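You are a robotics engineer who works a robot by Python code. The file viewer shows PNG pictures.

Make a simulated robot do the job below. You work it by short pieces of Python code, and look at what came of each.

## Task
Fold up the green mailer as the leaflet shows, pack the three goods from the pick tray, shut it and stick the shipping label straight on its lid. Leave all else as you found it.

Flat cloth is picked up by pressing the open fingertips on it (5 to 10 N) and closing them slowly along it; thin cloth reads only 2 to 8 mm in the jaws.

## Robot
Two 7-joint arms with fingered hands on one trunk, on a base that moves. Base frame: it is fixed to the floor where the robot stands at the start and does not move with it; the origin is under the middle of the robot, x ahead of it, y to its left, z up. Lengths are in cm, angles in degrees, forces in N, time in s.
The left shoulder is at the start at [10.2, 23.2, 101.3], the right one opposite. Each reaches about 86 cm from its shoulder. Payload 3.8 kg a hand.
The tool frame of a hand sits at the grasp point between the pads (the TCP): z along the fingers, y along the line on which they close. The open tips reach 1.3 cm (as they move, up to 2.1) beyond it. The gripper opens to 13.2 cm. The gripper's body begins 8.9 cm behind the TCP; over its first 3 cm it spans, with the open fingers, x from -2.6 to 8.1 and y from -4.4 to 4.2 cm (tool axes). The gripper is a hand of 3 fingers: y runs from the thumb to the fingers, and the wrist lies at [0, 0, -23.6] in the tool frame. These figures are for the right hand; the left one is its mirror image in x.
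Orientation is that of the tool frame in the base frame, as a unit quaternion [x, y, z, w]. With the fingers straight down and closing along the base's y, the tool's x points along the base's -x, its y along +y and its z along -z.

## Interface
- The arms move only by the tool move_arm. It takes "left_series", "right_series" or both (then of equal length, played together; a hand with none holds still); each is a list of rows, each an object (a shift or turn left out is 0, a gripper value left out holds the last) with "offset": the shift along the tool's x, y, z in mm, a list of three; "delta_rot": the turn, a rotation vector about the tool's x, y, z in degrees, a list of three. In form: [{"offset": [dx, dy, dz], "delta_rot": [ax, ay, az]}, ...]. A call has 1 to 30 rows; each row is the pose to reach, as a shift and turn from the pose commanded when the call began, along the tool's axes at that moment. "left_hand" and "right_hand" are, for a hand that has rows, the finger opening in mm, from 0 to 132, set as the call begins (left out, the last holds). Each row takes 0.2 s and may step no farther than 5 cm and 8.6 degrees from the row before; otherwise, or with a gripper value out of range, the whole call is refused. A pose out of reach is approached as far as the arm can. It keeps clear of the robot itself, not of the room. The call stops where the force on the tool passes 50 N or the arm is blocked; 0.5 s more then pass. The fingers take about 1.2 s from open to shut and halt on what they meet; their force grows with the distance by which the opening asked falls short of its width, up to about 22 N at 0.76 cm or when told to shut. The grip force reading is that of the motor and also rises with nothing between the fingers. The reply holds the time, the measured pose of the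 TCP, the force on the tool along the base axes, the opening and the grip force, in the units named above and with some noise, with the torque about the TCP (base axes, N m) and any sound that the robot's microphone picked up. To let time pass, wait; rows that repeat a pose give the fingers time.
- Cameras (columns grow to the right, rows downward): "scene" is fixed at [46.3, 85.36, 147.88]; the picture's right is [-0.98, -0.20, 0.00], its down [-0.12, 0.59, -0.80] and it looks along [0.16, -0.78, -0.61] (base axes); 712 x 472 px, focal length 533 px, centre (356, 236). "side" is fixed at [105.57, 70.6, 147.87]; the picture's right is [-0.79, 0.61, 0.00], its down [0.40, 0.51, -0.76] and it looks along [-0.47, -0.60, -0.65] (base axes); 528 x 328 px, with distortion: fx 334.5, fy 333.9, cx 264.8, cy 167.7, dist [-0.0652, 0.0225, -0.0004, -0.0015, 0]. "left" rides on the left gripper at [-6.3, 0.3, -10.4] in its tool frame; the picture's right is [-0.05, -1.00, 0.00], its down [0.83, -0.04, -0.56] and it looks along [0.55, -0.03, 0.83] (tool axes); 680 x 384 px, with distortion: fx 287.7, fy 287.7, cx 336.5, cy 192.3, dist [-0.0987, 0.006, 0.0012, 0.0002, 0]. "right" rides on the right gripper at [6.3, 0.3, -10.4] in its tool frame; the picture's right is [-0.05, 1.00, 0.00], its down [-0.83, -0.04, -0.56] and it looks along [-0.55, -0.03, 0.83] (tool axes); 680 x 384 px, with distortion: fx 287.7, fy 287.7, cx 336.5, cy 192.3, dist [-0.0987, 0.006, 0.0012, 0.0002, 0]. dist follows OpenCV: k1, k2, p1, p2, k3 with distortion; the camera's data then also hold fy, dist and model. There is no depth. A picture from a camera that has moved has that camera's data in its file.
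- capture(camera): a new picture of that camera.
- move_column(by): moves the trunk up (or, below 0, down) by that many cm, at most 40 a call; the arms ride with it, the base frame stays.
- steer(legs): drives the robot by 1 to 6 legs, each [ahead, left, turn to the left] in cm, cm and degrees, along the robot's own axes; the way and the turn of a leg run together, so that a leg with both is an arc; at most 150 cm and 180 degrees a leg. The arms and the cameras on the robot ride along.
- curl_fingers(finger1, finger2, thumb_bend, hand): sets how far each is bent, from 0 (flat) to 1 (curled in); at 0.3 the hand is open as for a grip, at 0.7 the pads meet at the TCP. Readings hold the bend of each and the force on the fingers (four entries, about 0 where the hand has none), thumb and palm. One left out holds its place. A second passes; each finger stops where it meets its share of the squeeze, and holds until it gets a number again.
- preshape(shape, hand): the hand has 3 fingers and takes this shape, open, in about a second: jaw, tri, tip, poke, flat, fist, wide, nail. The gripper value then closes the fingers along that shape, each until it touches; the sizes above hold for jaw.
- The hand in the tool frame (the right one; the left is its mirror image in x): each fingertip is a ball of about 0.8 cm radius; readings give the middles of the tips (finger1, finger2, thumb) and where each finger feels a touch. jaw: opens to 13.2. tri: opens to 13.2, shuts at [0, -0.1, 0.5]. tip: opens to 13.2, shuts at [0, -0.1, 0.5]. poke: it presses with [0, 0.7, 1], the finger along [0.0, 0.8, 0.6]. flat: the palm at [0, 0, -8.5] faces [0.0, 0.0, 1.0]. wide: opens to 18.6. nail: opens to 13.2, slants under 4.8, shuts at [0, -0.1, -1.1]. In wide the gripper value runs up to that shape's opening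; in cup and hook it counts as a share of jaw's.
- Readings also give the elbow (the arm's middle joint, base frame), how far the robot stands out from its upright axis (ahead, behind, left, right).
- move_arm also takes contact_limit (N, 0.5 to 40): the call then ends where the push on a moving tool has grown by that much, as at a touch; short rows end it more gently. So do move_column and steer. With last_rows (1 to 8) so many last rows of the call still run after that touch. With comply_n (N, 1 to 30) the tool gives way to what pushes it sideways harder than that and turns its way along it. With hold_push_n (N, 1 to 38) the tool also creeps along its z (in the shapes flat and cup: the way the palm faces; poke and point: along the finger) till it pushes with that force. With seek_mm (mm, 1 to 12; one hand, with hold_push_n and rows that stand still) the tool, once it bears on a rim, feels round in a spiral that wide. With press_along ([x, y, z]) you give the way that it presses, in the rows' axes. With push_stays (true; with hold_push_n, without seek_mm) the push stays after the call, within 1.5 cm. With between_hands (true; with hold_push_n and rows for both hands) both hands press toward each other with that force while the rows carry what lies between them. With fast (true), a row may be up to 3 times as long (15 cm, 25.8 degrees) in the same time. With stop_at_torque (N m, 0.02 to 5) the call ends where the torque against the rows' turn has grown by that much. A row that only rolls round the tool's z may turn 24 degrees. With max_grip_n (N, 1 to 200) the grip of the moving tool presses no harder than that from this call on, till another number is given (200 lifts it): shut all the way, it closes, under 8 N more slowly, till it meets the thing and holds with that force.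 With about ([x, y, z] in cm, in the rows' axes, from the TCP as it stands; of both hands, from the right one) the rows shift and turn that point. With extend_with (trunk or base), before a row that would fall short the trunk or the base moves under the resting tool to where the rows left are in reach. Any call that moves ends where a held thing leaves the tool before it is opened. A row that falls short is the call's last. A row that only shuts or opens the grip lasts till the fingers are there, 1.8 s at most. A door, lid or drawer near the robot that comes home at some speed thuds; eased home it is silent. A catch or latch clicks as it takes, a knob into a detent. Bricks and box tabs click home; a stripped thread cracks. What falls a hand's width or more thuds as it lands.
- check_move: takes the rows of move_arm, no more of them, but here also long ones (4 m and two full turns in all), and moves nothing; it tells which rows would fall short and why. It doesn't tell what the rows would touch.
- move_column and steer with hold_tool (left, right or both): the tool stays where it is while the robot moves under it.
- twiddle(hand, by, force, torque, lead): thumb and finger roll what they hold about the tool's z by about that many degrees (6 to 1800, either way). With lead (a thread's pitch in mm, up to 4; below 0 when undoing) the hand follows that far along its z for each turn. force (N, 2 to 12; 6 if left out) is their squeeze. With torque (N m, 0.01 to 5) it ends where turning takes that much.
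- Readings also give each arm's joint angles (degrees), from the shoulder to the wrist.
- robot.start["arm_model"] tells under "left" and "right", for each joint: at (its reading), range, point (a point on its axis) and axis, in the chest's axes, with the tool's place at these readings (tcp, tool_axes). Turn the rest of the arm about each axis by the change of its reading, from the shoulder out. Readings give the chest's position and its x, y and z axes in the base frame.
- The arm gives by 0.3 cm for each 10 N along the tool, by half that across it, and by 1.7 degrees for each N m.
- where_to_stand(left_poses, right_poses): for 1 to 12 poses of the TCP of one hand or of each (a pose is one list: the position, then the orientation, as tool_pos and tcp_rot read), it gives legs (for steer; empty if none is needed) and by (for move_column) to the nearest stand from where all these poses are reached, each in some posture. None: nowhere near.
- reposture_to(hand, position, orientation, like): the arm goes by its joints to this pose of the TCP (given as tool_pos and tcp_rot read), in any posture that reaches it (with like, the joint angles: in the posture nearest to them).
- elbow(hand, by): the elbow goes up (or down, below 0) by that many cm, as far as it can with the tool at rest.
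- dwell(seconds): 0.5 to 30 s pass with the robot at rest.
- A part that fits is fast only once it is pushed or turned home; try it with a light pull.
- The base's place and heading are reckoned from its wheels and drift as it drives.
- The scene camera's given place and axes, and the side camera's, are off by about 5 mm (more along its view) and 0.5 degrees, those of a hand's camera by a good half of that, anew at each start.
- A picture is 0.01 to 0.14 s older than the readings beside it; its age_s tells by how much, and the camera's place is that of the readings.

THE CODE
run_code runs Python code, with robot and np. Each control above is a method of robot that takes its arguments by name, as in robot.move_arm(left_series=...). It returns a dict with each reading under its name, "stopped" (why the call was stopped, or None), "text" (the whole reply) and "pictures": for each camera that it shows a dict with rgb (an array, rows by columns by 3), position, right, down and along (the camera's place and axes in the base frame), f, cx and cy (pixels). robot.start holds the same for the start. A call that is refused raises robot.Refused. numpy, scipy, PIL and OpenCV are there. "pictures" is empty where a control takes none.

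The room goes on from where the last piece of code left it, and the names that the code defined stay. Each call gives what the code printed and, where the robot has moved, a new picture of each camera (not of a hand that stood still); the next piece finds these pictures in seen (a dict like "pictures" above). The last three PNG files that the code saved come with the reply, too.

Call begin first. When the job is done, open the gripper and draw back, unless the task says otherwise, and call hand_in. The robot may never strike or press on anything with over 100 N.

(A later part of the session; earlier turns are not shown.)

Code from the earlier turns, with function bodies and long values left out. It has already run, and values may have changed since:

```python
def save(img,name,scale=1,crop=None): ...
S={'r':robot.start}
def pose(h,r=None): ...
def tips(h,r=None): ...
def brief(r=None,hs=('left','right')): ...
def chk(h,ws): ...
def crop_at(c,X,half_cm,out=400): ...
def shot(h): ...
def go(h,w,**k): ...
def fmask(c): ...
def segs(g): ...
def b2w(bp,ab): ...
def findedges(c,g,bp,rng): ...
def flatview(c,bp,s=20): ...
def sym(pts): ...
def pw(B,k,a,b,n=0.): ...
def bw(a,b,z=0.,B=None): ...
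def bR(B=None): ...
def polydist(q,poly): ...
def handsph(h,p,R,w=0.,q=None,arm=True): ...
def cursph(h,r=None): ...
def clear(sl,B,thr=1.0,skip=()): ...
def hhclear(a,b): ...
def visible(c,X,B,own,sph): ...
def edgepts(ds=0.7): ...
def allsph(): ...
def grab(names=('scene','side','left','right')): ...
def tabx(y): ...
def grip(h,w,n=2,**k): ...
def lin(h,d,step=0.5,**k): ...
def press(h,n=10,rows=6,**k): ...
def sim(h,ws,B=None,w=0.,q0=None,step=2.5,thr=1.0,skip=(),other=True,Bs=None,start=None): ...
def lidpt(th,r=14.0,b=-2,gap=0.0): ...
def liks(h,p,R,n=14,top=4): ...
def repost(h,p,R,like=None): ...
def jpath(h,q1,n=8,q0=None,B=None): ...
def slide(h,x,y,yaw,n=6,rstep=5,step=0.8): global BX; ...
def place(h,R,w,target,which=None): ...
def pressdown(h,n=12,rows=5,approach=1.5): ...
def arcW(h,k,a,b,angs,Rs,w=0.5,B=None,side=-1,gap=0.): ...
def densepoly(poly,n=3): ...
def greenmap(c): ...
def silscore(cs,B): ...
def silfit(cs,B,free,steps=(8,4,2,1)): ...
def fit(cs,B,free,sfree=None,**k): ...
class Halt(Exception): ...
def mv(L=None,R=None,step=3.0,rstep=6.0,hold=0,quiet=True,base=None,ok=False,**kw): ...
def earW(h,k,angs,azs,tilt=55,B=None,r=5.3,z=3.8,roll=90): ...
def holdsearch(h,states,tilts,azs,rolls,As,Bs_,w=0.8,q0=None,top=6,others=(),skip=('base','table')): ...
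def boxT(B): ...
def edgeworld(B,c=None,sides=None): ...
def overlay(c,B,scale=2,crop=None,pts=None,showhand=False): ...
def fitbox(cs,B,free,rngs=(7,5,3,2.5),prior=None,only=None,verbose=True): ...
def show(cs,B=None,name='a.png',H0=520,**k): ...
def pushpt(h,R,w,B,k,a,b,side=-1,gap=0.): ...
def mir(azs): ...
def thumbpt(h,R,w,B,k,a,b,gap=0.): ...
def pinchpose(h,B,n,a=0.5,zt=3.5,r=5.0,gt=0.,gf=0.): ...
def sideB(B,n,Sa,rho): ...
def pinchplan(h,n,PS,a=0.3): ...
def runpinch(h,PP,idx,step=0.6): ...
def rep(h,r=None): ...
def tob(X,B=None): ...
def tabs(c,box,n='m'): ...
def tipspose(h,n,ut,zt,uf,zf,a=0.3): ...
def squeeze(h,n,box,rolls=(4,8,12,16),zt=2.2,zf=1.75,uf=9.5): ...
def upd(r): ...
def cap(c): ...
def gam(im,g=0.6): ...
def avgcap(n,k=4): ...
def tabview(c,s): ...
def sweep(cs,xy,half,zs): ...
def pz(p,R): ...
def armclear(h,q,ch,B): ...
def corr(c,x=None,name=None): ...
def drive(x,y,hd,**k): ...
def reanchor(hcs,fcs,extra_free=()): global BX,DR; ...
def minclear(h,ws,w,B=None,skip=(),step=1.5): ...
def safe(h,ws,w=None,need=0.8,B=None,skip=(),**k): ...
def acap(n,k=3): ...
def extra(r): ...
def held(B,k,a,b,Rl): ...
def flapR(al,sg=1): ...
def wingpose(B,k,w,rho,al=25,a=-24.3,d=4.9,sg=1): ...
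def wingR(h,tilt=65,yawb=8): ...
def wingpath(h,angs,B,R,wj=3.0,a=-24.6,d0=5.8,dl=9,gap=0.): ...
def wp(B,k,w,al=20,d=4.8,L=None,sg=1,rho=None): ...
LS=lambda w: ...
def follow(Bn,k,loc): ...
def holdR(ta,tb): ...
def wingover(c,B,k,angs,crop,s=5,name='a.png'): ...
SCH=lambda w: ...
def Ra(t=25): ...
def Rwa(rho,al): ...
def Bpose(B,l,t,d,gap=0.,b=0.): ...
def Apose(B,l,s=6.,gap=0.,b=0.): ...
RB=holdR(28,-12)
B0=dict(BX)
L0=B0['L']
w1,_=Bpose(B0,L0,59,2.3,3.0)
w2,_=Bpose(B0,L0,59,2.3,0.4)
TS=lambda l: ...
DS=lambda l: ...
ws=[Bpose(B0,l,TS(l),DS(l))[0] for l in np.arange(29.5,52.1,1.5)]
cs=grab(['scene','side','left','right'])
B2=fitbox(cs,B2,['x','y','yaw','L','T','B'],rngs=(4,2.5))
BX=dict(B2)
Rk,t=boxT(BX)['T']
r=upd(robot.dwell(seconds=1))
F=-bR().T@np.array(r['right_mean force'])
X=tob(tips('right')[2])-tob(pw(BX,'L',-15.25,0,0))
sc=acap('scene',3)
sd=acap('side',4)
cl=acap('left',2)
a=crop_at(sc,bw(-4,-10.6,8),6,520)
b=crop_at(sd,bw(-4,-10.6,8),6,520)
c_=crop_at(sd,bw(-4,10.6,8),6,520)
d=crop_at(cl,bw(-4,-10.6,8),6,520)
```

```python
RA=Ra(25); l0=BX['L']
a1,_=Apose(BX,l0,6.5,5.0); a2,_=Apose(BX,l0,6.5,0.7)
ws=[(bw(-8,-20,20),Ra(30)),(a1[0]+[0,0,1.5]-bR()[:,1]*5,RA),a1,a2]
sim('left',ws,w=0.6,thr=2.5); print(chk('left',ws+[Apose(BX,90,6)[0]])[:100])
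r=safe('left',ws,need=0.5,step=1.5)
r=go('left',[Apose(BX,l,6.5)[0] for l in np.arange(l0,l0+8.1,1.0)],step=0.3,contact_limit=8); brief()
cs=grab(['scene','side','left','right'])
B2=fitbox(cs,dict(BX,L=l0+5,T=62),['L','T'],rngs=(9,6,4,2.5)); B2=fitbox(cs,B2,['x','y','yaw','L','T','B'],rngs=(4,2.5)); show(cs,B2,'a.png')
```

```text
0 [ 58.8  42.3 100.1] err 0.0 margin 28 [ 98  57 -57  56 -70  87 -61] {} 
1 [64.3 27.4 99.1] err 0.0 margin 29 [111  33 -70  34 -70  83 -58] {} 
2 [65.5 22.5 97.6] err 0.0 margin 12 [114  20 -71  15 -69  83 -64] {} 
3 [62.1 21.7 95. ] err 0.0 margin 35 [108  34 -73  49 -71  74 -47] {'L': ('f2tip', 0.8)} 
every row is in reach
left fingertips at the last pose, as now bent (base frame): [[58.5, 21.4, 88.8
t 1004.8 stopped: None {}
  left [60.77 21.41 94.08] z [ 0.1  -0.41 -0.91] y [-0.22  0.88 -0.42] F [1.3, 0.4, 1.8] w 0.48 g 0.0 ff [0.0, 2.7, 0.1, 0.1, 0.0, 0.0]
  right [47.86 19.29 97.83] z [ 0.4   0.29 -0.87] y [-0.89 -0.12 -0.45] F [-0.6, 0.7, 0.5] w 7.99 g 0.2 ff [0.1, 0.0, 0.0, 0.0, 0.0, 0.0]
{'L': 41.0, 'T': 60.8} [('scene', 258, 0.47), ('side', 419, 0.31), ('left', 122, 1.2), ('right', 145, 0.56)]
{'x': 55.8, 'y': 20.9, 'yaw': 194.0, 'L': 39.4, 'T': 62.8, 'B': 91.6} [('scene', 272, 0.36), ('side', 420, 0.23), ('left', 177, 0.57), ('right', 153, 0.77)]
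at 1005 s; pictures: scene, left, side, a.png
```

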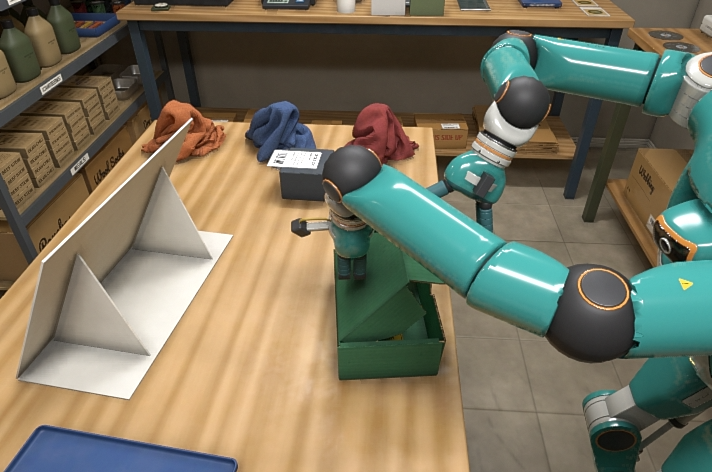

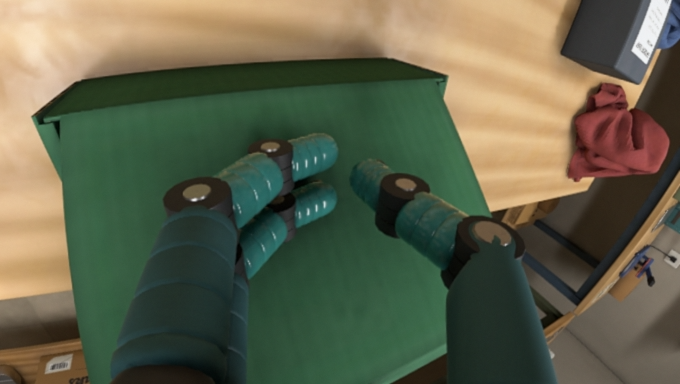

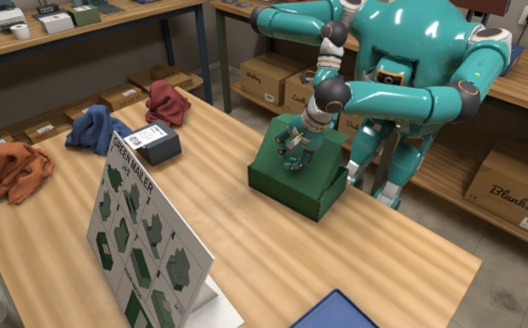

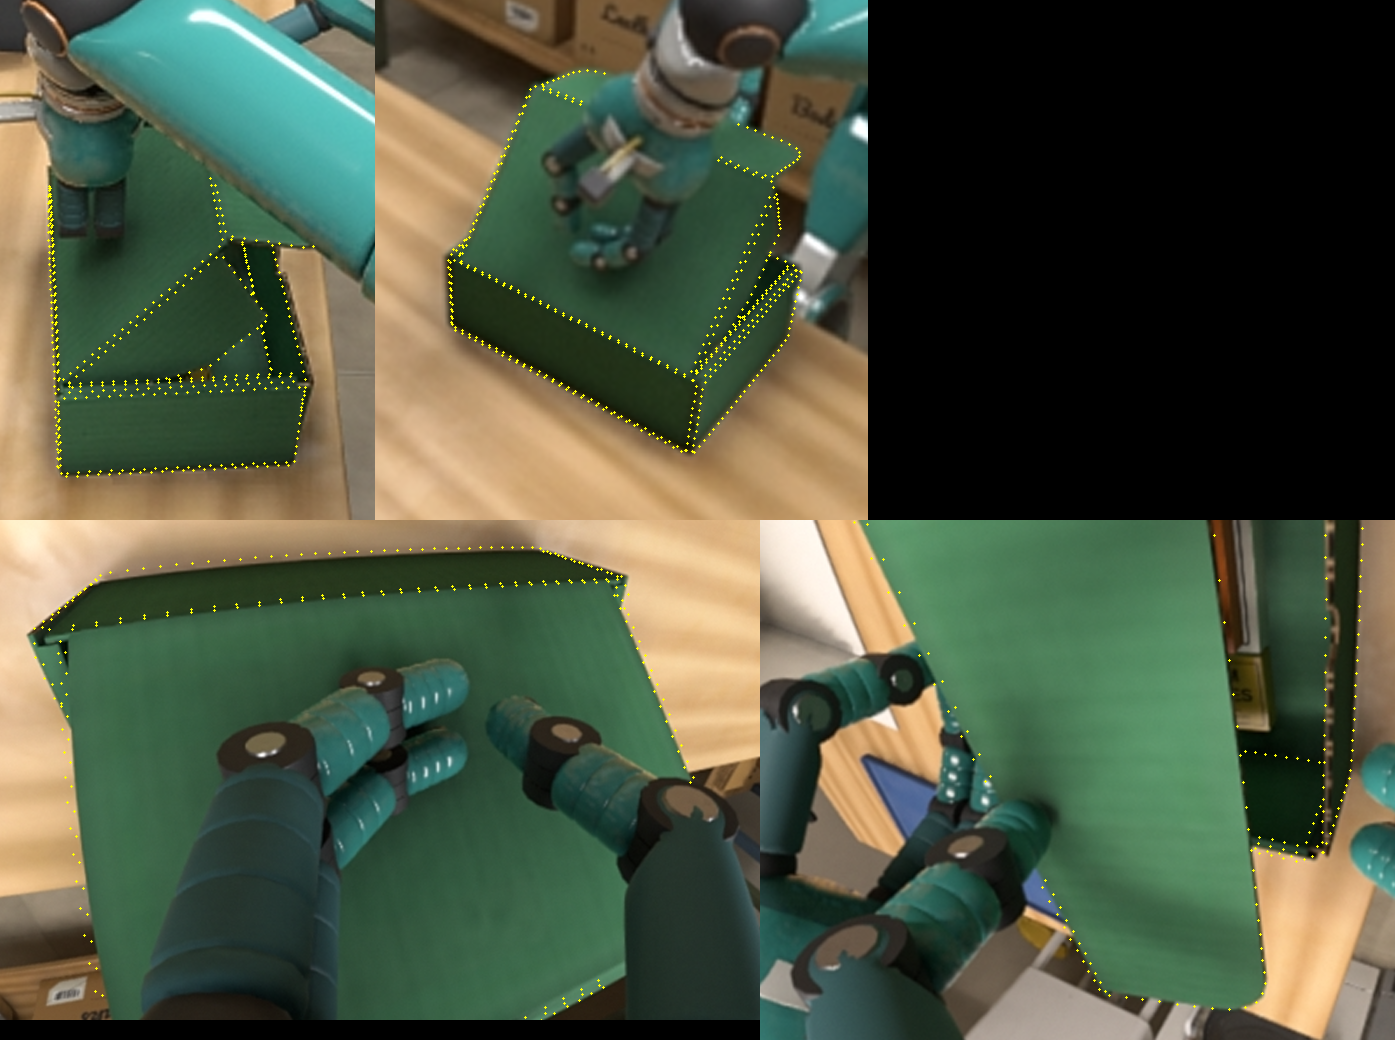

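```python
BX=dict(B2)
p,R=pose('right')
ws=[(p+[0,0,4]+bR()[:,0]*2,RB),(bw(12,14,20),holdR(20,-15)),(bw(2,19,13),holdR(8,-12))]
sim('right',ws,w=8,thr=2.5)
r=safe('right',ws,need=0.0,step=2,hold=1)
cs=grab(['scene','side','left','right'])
BX=fitbox(cs,BX,['x','y','yaw','L','T','B','F'],rngs=(4,2.5)); show(cs,BX,'a.png'); save(gam(cs[3]['rgb'],0.7),'b.png',2)
```

```text
0 [ 45.9  18.8 101.8] err 0.0 margin 26 [ 108   51  -65  117 -105   82   87] {'L': ('thtip', 2.5), 'T': ('thtip', 1.9)} 
1 [ 47.5   4.4 100.1] err 0.0 margin 23 [101  78 -65 120 -87  71  63] {} 
2 [58.5  1.9 93.1] err 0.0 margin 29 [101  62 -73  83 -80  76  36] {} 
{'x': 54.8, 'y': 20.5, 'yaw': 194.2, 'L': 36.3, 'T': 68.4, 'B': 90.1, 'F': 90.4} [('scene', 230, 0.42), ('side', 400, 0.27), ('left', 92, 0.61), ('right', 273, 0.8)]
at 1009 s; pictures: scene, right, side, a.png, b.png
```

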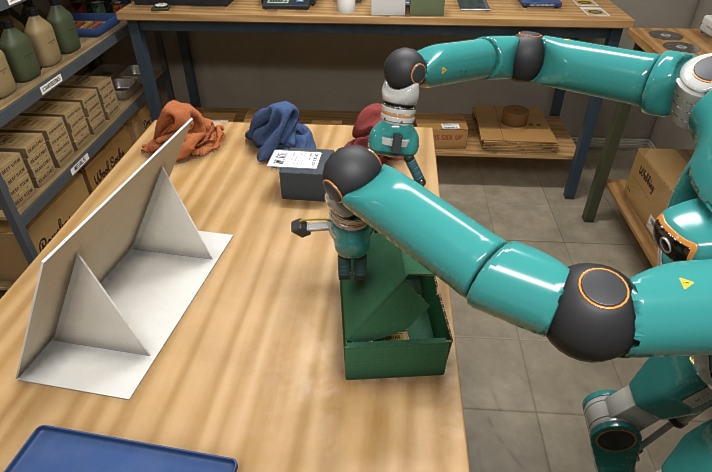

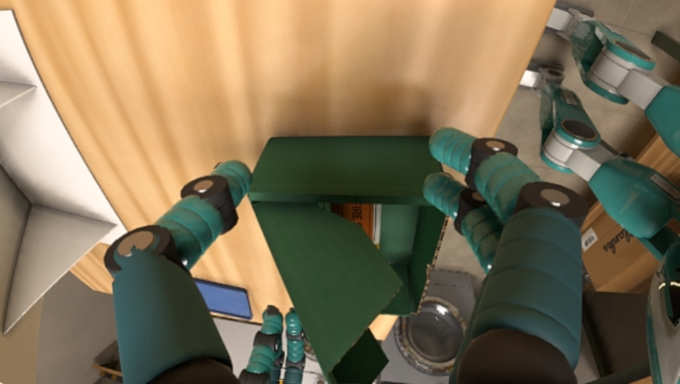

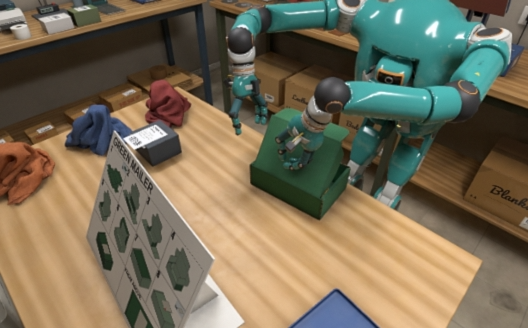

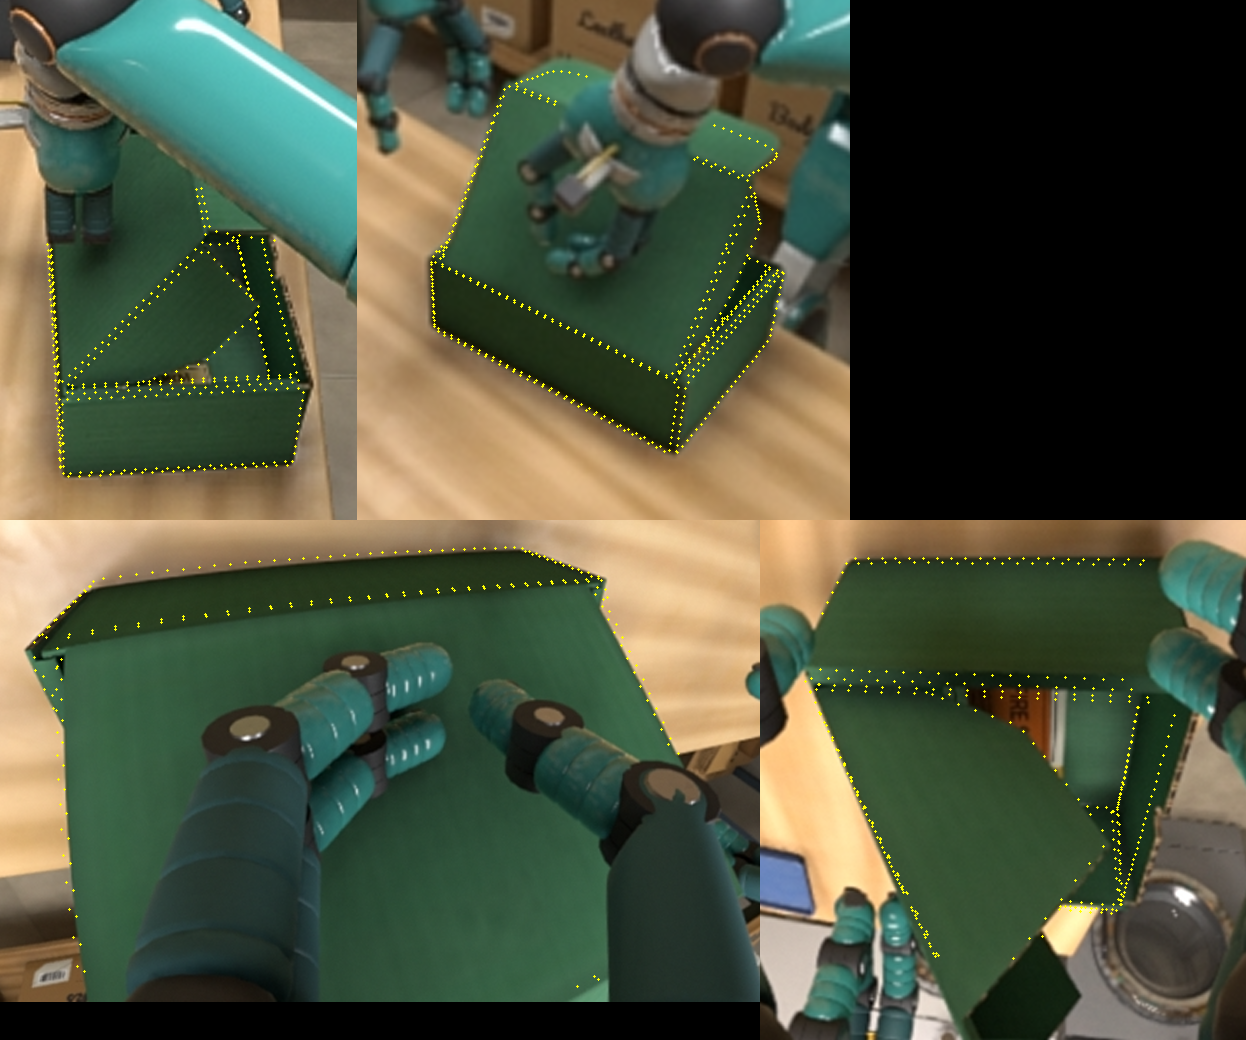

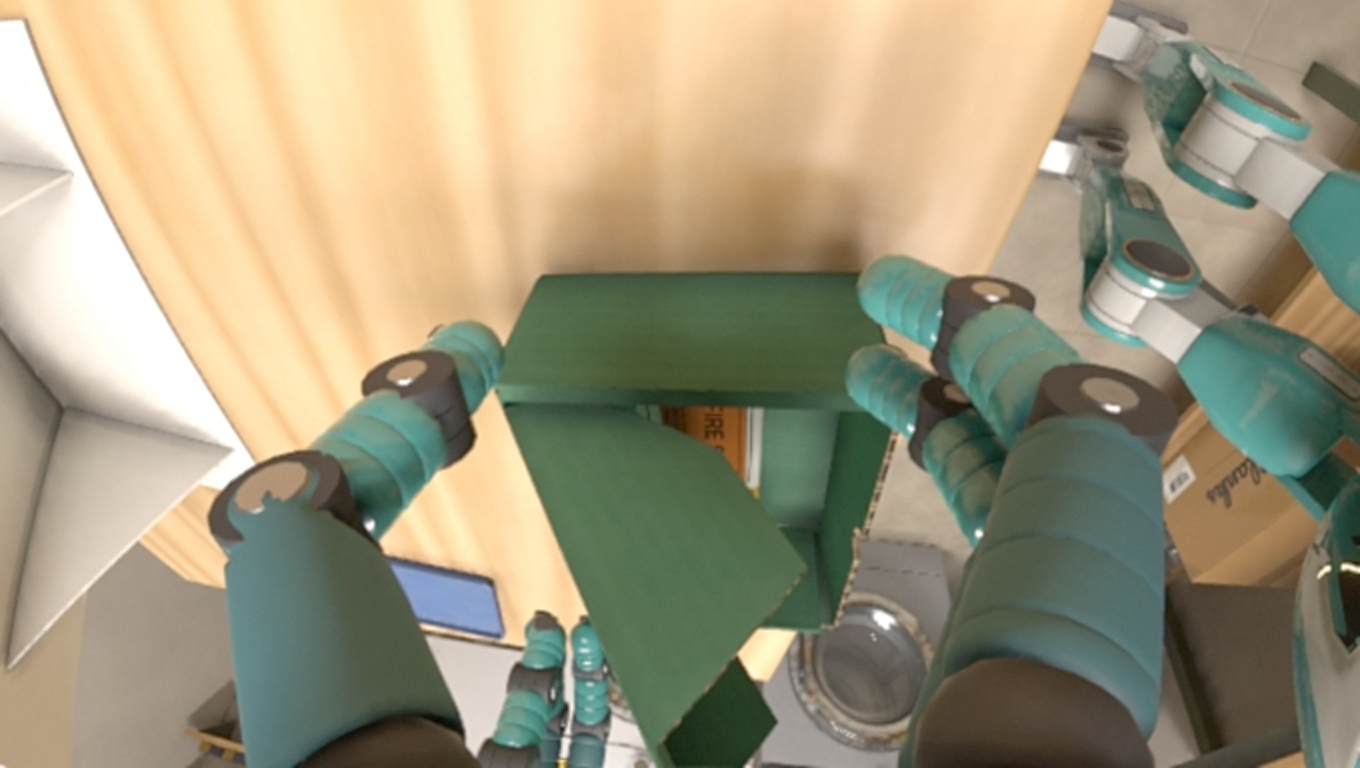

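```python
BX.update(T=60.,F=86.5,B=91.)
BX=fitbox(cs,BX,['x','y','yaw','L','T'],rngs=(4,2.5),prior={'T':2.})
RB=holdR(28,-12); RA=Ra(25)
w1,_=Bpose(BX,BX['L'],60,5.3,3.5); w2,_=Bpose(BX,BX['L'],60,5.3,0.5)
ws=[(bw(12,14,20),holdR(20,-15)),(w1[0]+bR()[:,1]*4,RB),w1,w2]
sim('right',ws,w=8,thr=2.5)
r=safe('right',ws,need=0.3,step=1.5,hold=1)
cs=grab(['scene','side','left','right'])
BX=fitbox(cs,BX,['x','y','yaw','L','T','F'],rngs=(4,2.5)); show(cs,BX,'a.png')
```

```text
{'x': 54.7, 'y': 20.5, 'yaw': 194.6, 'L': 34.0, 'T': 61.0} [('scene', 261, 0.63), ('side', 417, 0.23), ('left', 194, 0.48), ('right', 278, 0.55)]
0 [ 46.6   3.9 100.1] err 0.0 margin 21 [ 96  78 -59 122 -88  73  63] {} 
1 [ 44.8  14.1 102.3] err 0.0 margin 18 [ 109   61  -67  125 -101   78   86] {'T': ('thtip', 2.0)} 
2 [ 43.8  18.  102.3] err 0.0 margin 20 [ 113   55  -70  122 -102   78   91] {} 
3 [44.  18.1 99.3] err 0.0 margin 20 [ 112   54  -74  123 -106   75   93] {'T': ('thtip', 0.6)} 
{'x': 54.7, 'y': 20.5, 'yaw': 194.5, 'L': 33.7, 'T': 60.6, 'F': 87.2} [('scene', 268, 0.49), ('side', 421, 0.21), ('left', 188, 0.75), ('right', 247, 0.69)]
at 1014 s; pictures: scene, right, side, a.png
```

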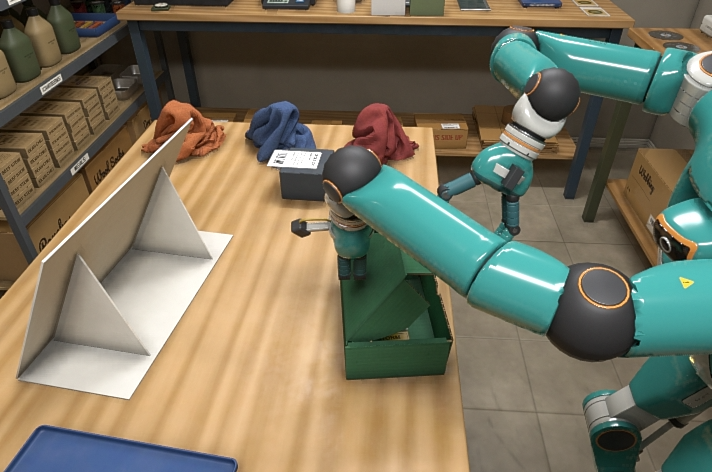

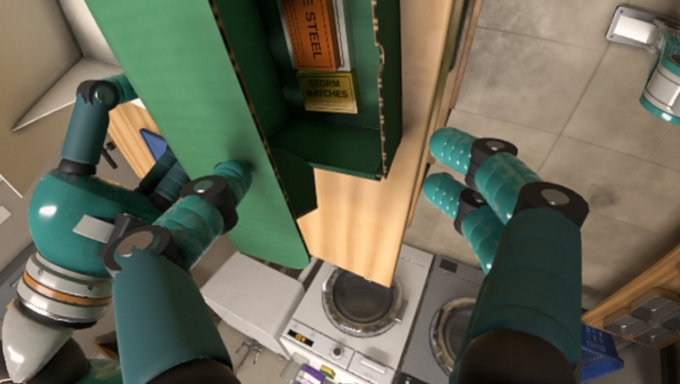

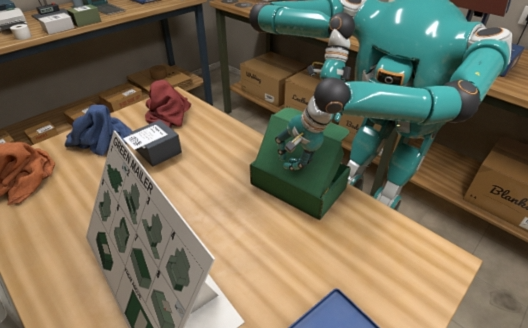

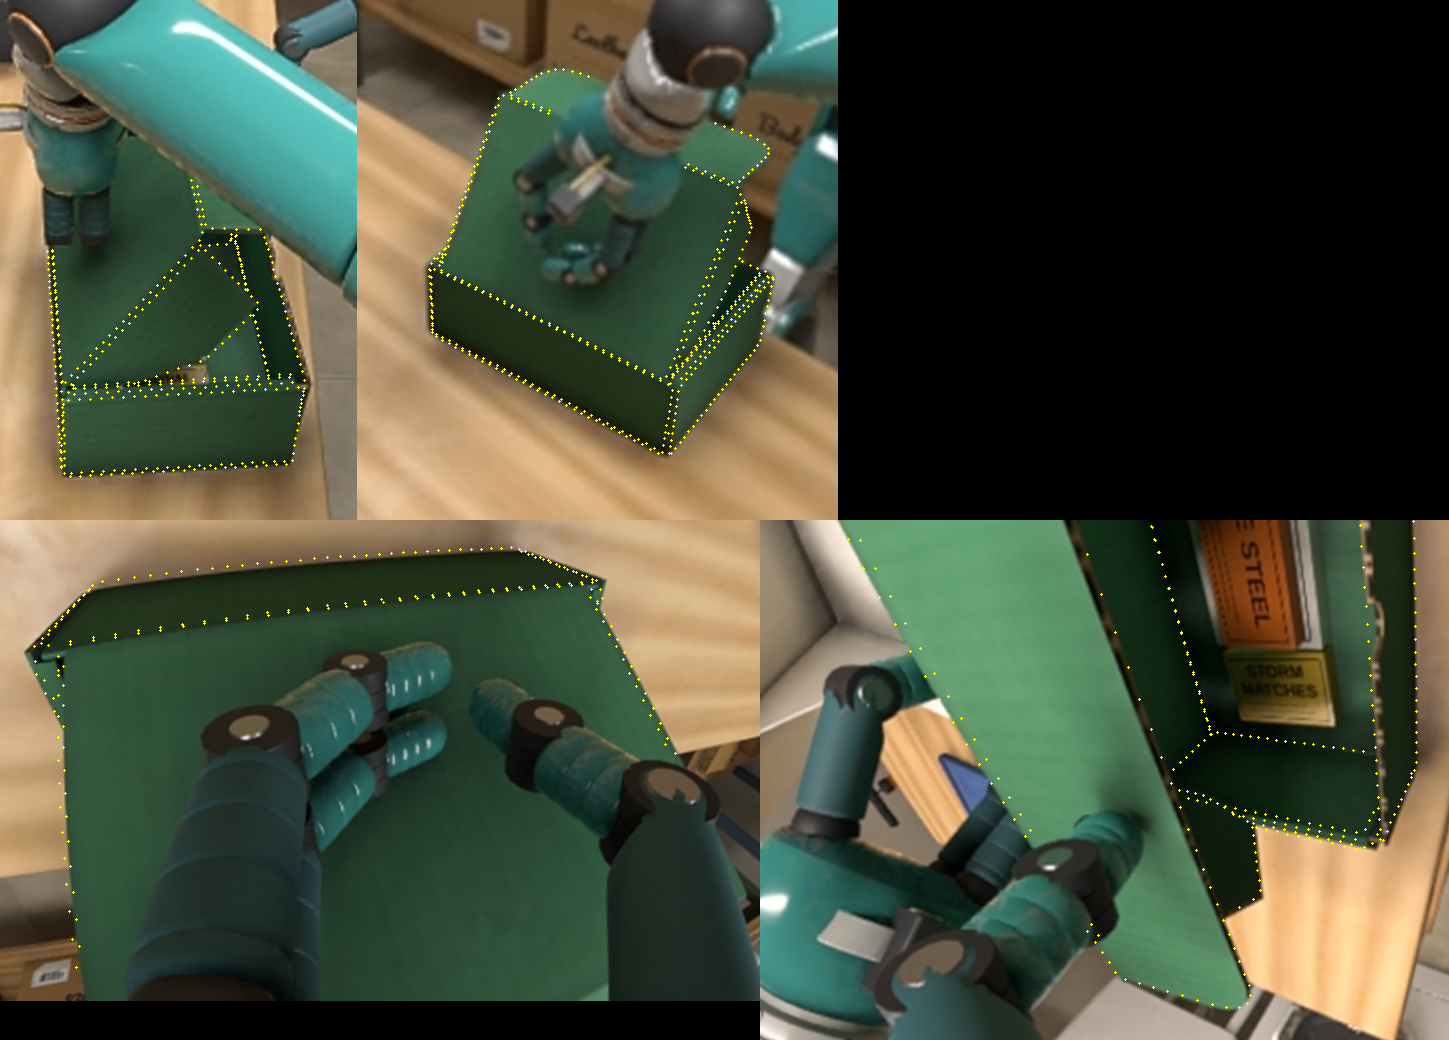

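```python
B0=dict(BX); l0=B0['L']
DS=lambda l,t: 5.3-0.8*np.radians(l+t-(l0+60))*0.7
def stage(lt0,lt1,n): return [(lt0[0]+(lt1[0]-lt0[0])*i/n, lt0[1]+(lt1[1]-lt0[1])*i/n) for i in range(1,n+1)]
path=[(l0,60)]+stage((l0,60),(l0+1,70),3)+stage((l0+1,70),(47,83),8)
r=go('right',[Bpose(B0,l,t,DS(l,t))[0] for l,t in path],step=0.5,contact_limit=9); brief()
def look(B,guess,free=('x','y','yaw','L','T'),name='a.png'):
    cs=grab(['scene','side','left','right'])
    B2=fitbox(cs,dict(B,**guess),['L','T'],rngs=(9,6,4),verbose=False); B2=fitbox(cs,B2,list(free),rngs=(6,4,2.5)); show(cs,B2,name)
    Rk,t=boxT(B2)['T']; print('B thumb in flap',np.round(Rk.T@(tips('right')[2]-t)+[30.15,0,0],2),end=' ')
    Rk,t=boxT(B2)['L']; print('A tips in lid',np.round([Rk.T@(x-t)+[15.25,0,0] for x in tips('left')[:2]],2).tolist())
    print('tip outer',np.round(tob(pw(B2,'T',-37.15,0,-0.14),B2),2),'wall top inner',np.round(tob(pw(B2,'F',15.1,0,0.14),B2),2))
    look.cs=cs; return B2
B2=look(B0,dict(L=44,T=80))
```

```text
t 1018.5 stopped: None {}
  left [60.82 21.36 94.  ] z [ 0.1  -0.41 -0.91] y [-0.22  0.88 -0.42] F [0.0, -0.2, -0.8] w 0.5 g 0.2 ff [0.1, 0.0, 0.0, 0.0, 0.0, 0.0]
  right [42.29 17.77 93.73] z [ 0.4   0.29 -0.87] y [-0.88 -0.12 -0.45] F [-0.7, 0.3, 2.7] w 7.99 g 0.0 ff [0.0, 0.0, 0.0, 0.0, 2.6, 0.0]
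{'x': 54.8, 'y': 20.5, 'yaw': 194.7, 'L': 47.1, 'T': 82.3} [('scene', 242, 0.49), ('side', 393, 0.24), ('left', 201, 0.89), ('right', 178, 0.9)]
B thumb in flap [-5.1  -0.1  -1.28] A tips in lid [[-3.74, -0.01, -3.64], [-5.52, -0.06, -1.91]]
tip outer [ 9.05 -0.   13.3 ] wall top inner [ 8.01 -0.    7.54]
at 1019 s; pictures: scene, right, side, a.png
```

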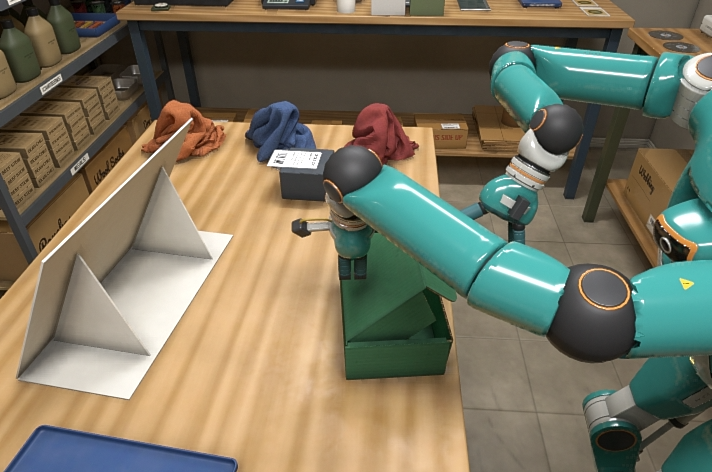

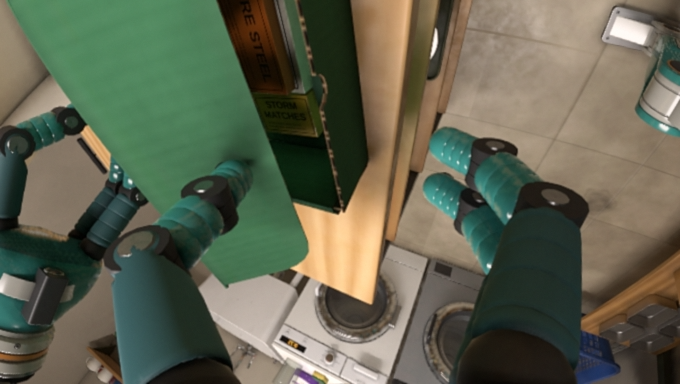

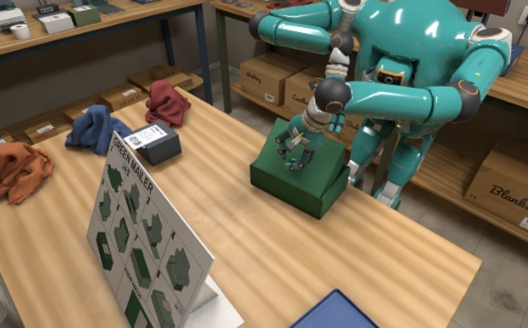

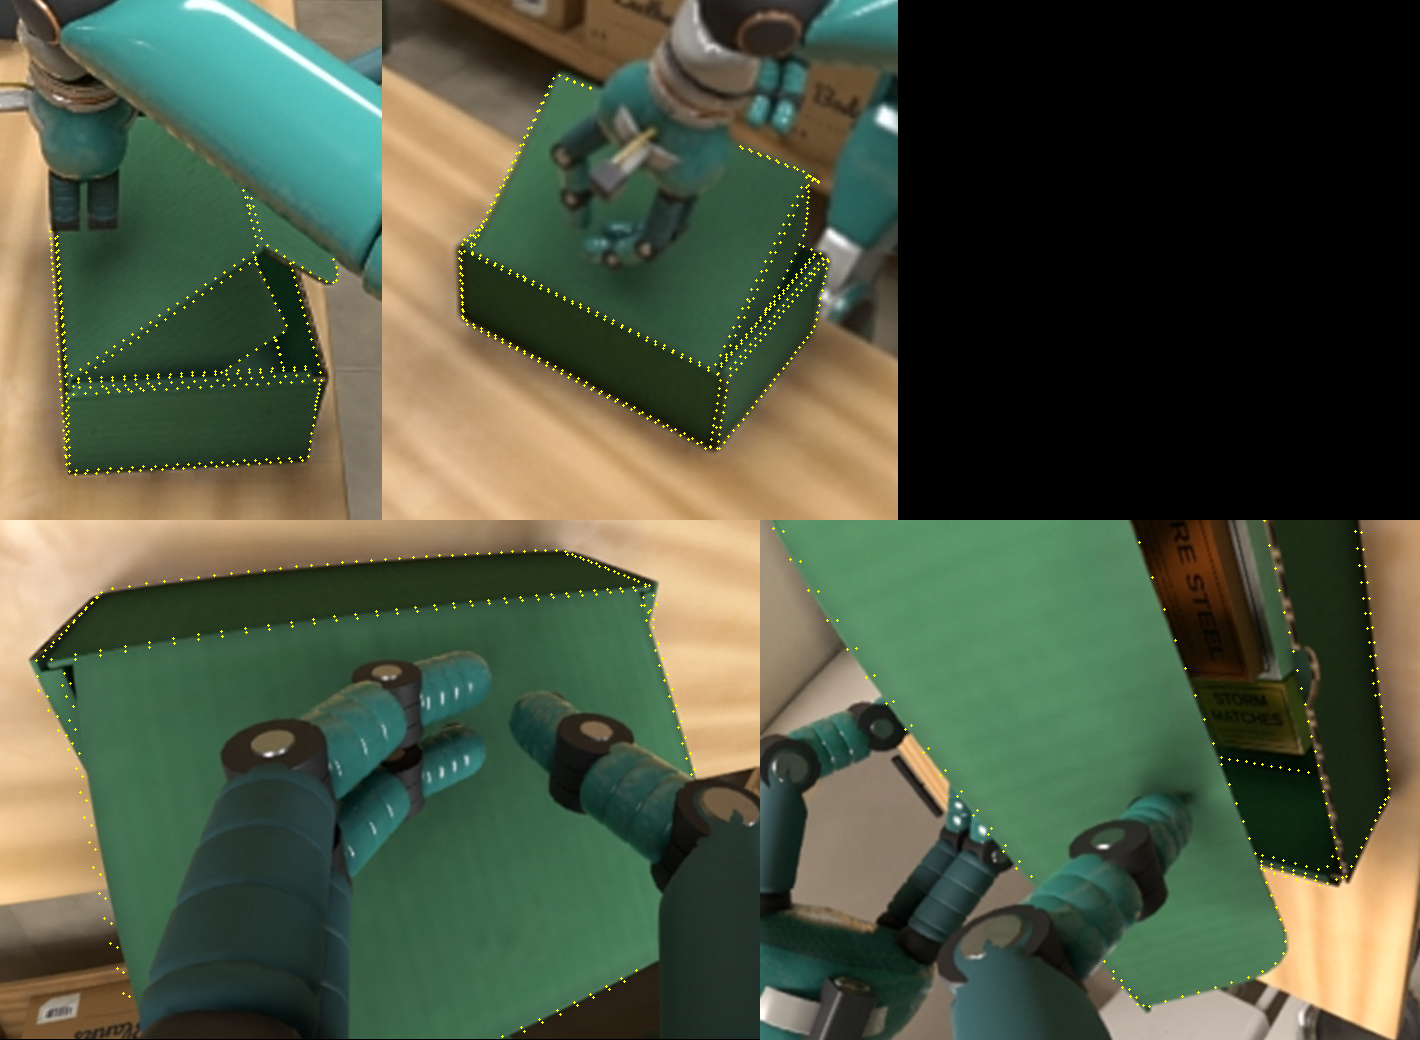

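```python
BX=dict(B2); B0=dict(B2); l0=B0['L']; SA=4.3
r=go('left',[Apose(B0,l0,SA,0.6)[0]],step=0.5)
r=go('left',[Apose(B0,l0,SA,-0.5)[0]],step=0.1,contact_limit=1.5)
Rk,t=boxT(B0)['L']; print(np.round([Rk.T@(x-t)+[15.25,0,0] for x in tips('left')[:2]],2), S['r']['left_finger forces'])
offA=pose('left')[0]-Apose(B0,l0,SA,0)[0][0]; offB=pose('right')[0]-Bpose(B0,l0,B0['T'],5.1)[0][0]; print(offA,offB)
nA=float(-offA@boxT(B0)['L'][0][:,2]); print('gapA',nA)
DS=lambda l,t: 5.1-0.8*np.radians(l+t-(l0+B0['T']))*0.9
def both(path,B,gA=0.,gB=0.2,**k):
    return mv(L=[Apose(B,l,SA,gA)[0] for l,t in path],R=[Bpose(B,l,t,DS(l,t),gB)[0] for l,t in path],step=0.5,**k)
path=stage((l0,B0['T']),(53,101),9)
r=both(path,B0,gA=min(nA,0)-0.1,gB=0.15,contact_limit=12); brief()
B2=look(B0,dict(L=52,T=99))
```

```text
note: {'stopped in row 12 (left hand)': "the force on the tool changed by as much as was asked; the commanded pose now lies on the row's line, as far along as the tool got"}
t 1022.5 stopped: stopped in row 12 (left hand): the force on the tool changed by as much as was asked; the commanded pose now lies on the row's line, as far along as the tool got {}
  left [60.89 21.42 92.25] z [ 0.1  -0.41 -0.91] y [-0.23  0.88 -0.42] F [1.0, -0.6, 0.5] w 0.5 g 0.0 ff [0.0, 1.0, 0.0, 0.1, 0.1, 0.0]
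[[-2.51 -0.05 -2.38]
 [-4.35 -0.06 -0.8 ]] [0.0, 1.0, 0.0, 0.1, 0.1, 0.0]
[-0.14  0.07 -0.17] [-0.23  0.07  0.26]
gapA -0.201930656692949
t 1025.0 stopped: None {}
  left [60.4  21.22 91.91] z [ 0.11 -0.41 -0.91] y [-0.23  0.88 -0.42] F [2.5, 1.3, 2.5] w 0.45 g 0.0 ff [0.0, 3.5, 0.0, 0.0, 0.1, 0.0]
  right [42.94 17.81 90.94] z [ 0.4   0.29 -0.87] y [-0.88 -0.13 -0.45] F [-4.3, -1.0, 1.7] w 8.08 g 0.0 ff [0.0, 0.0, 0.0, 0.1, 4.0, 0.0]
{'x': 54.9, 'y': 20.5, 'yaw': 194.3, 'L': 53.7, 'T': 101.8} [('scene', 235, 0.51), ('side', 405, 0.31), ('left', 183, 0.86), ('right', 153, 0.84)]
B thumb in flap [-4.58  0.01 -1.24] A tips in lid [[-2.5, -0.03, -2.03], [-4.45, 0.07, -0.63]]
tip outer [ 7.65 -0.    9.99] wall top inner [8.01 0.   7.54]
at 1025 s; pictures: scene, right, left, side, a.png
```

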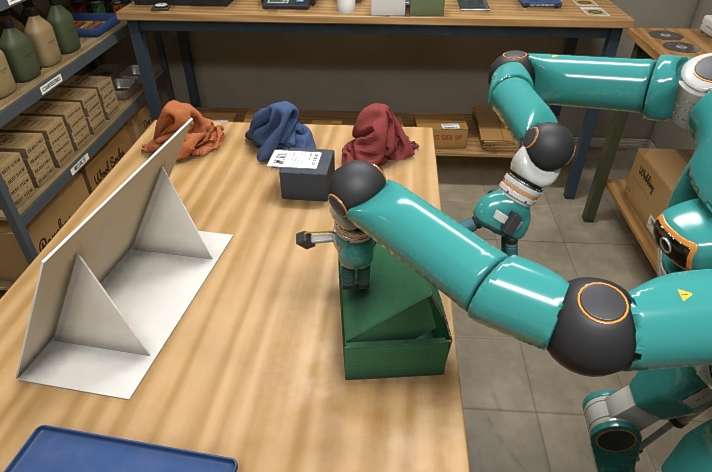

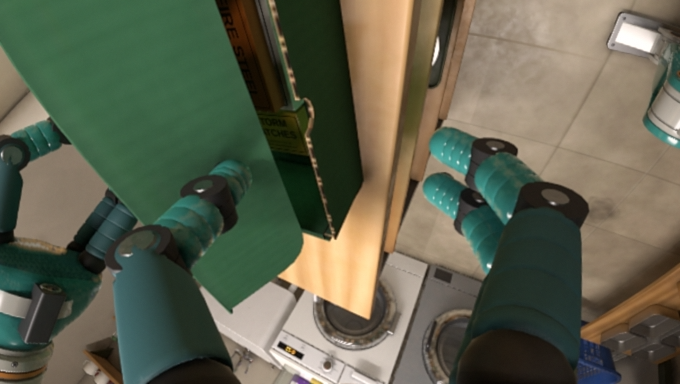

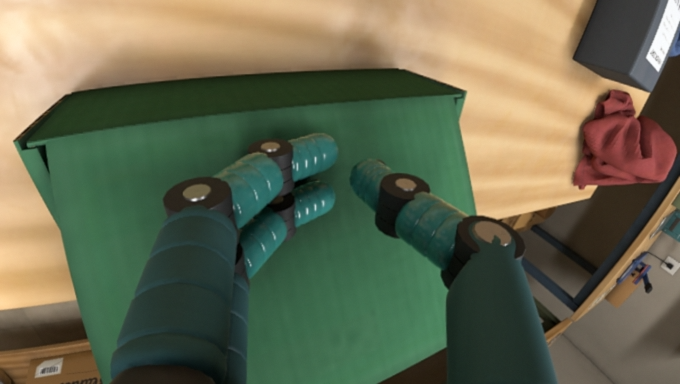

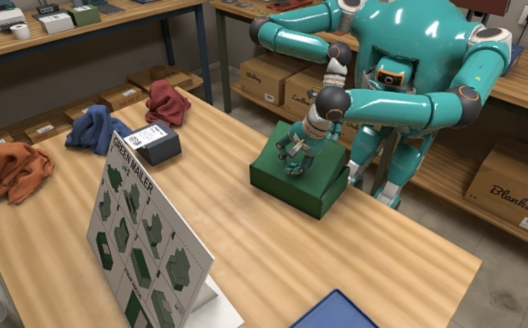

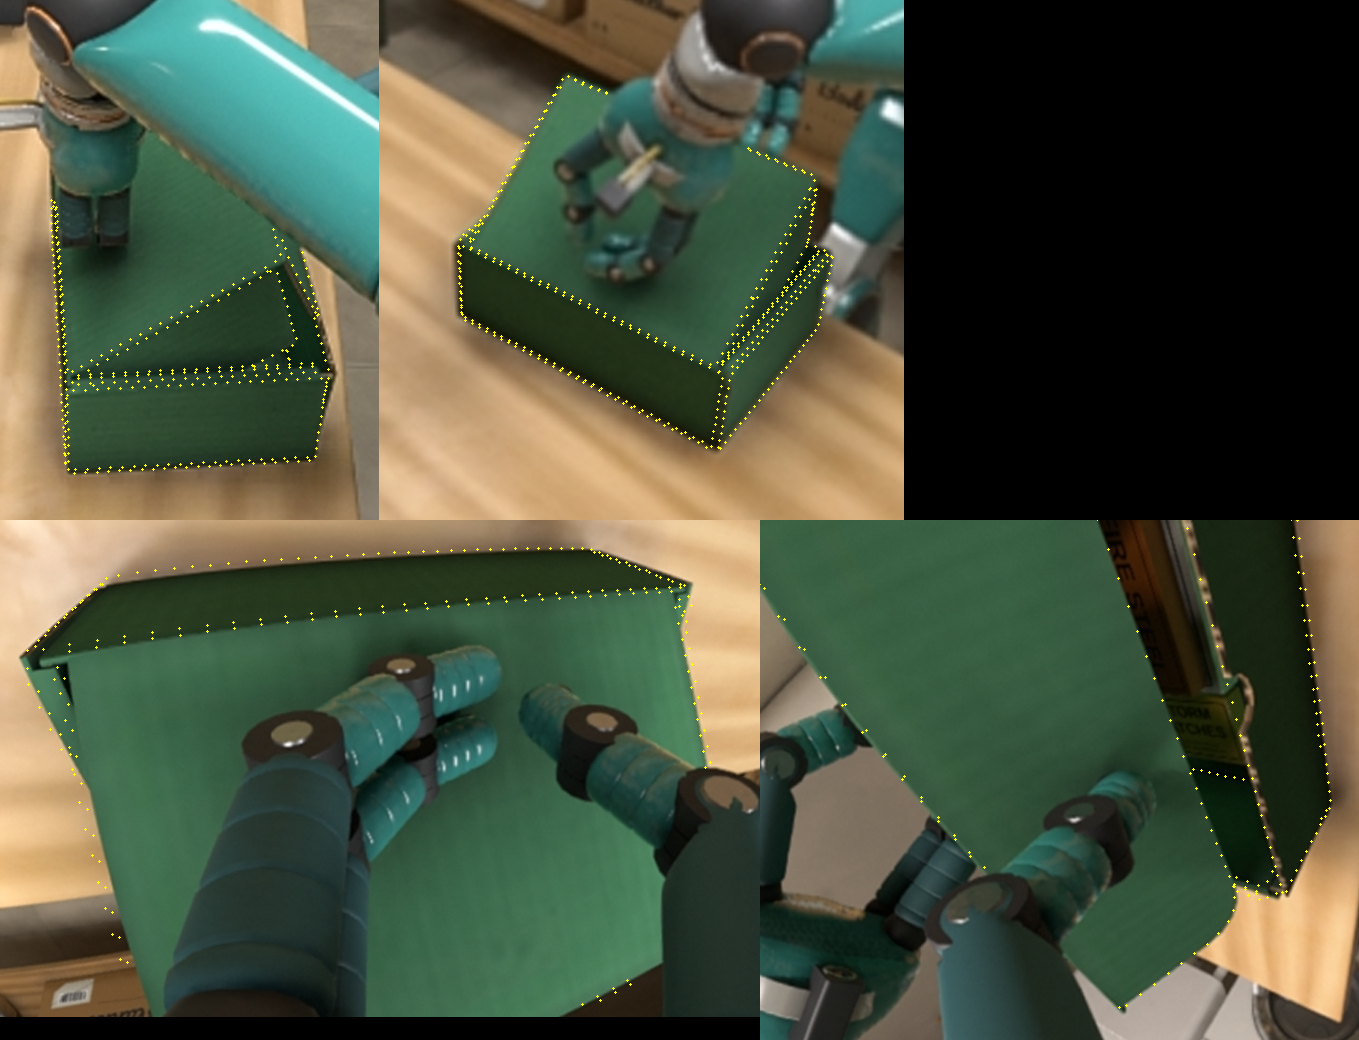

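```python
gA=min(nA,0)-0.1
path=stage((53,101),(60.5,103.5),8)
r=both(path,B0,gA=gA,gB=0.15,contact_limit=8); brief()
B2=look(B2,dict(L=61,T=104),free=('x','y','yaw','L','T','F'))
cs=look.cs; save(np.hstack([gam(crop_at(cs[0],bw(7,-10,8,B2),5,600),0.7),gam(crop_at(cs[3],bw(7.5,0,8,B2),7,600),0.7)]),'b.png')
```

```text
t 1027.1 stopped: None {}
  left [60.17 21.11 91.64] z [ 0.1  -0.4  -0.91] y [-0.23  0.88 -0.42] F [1.4, 0.8, 1.6] w 0.54 g 0.1 ff [0.1, 2.6, 0.0, 0.1, 0.0, 0.0]
  right [42.7  17.69 89.17] z [ 0.4   0.29 -0.87] y [-0.88 -0.13 -0.45] F [-3.1, -0.6, 0.4] w 8.03 g 0.0 ff [0.0, 0.0, 0.1, 0.0, 3.2, 0.1]
{'x': 55.0, 'y': 20.5, 'yaw': 194.6, 'L': 61.0, 'T': 101.7, 'F': 86.3} [('scene', 227, 0.65), ('side', 404, 0.34), ('left', 196, 0.92), ('right', 150, 0.61)]
B thumb in flap [-4.34  0.1  -1.17] A tips in lid [[-2.38, 0.02, -1.95], [-4.46, -0.13, -0.7]]
tip outer [ 7.84 -0.    8.06] wall top inner [8.13 0.   7.54]
at 1027 s; pictures: scene, right, left, side, a.png, b.png
```

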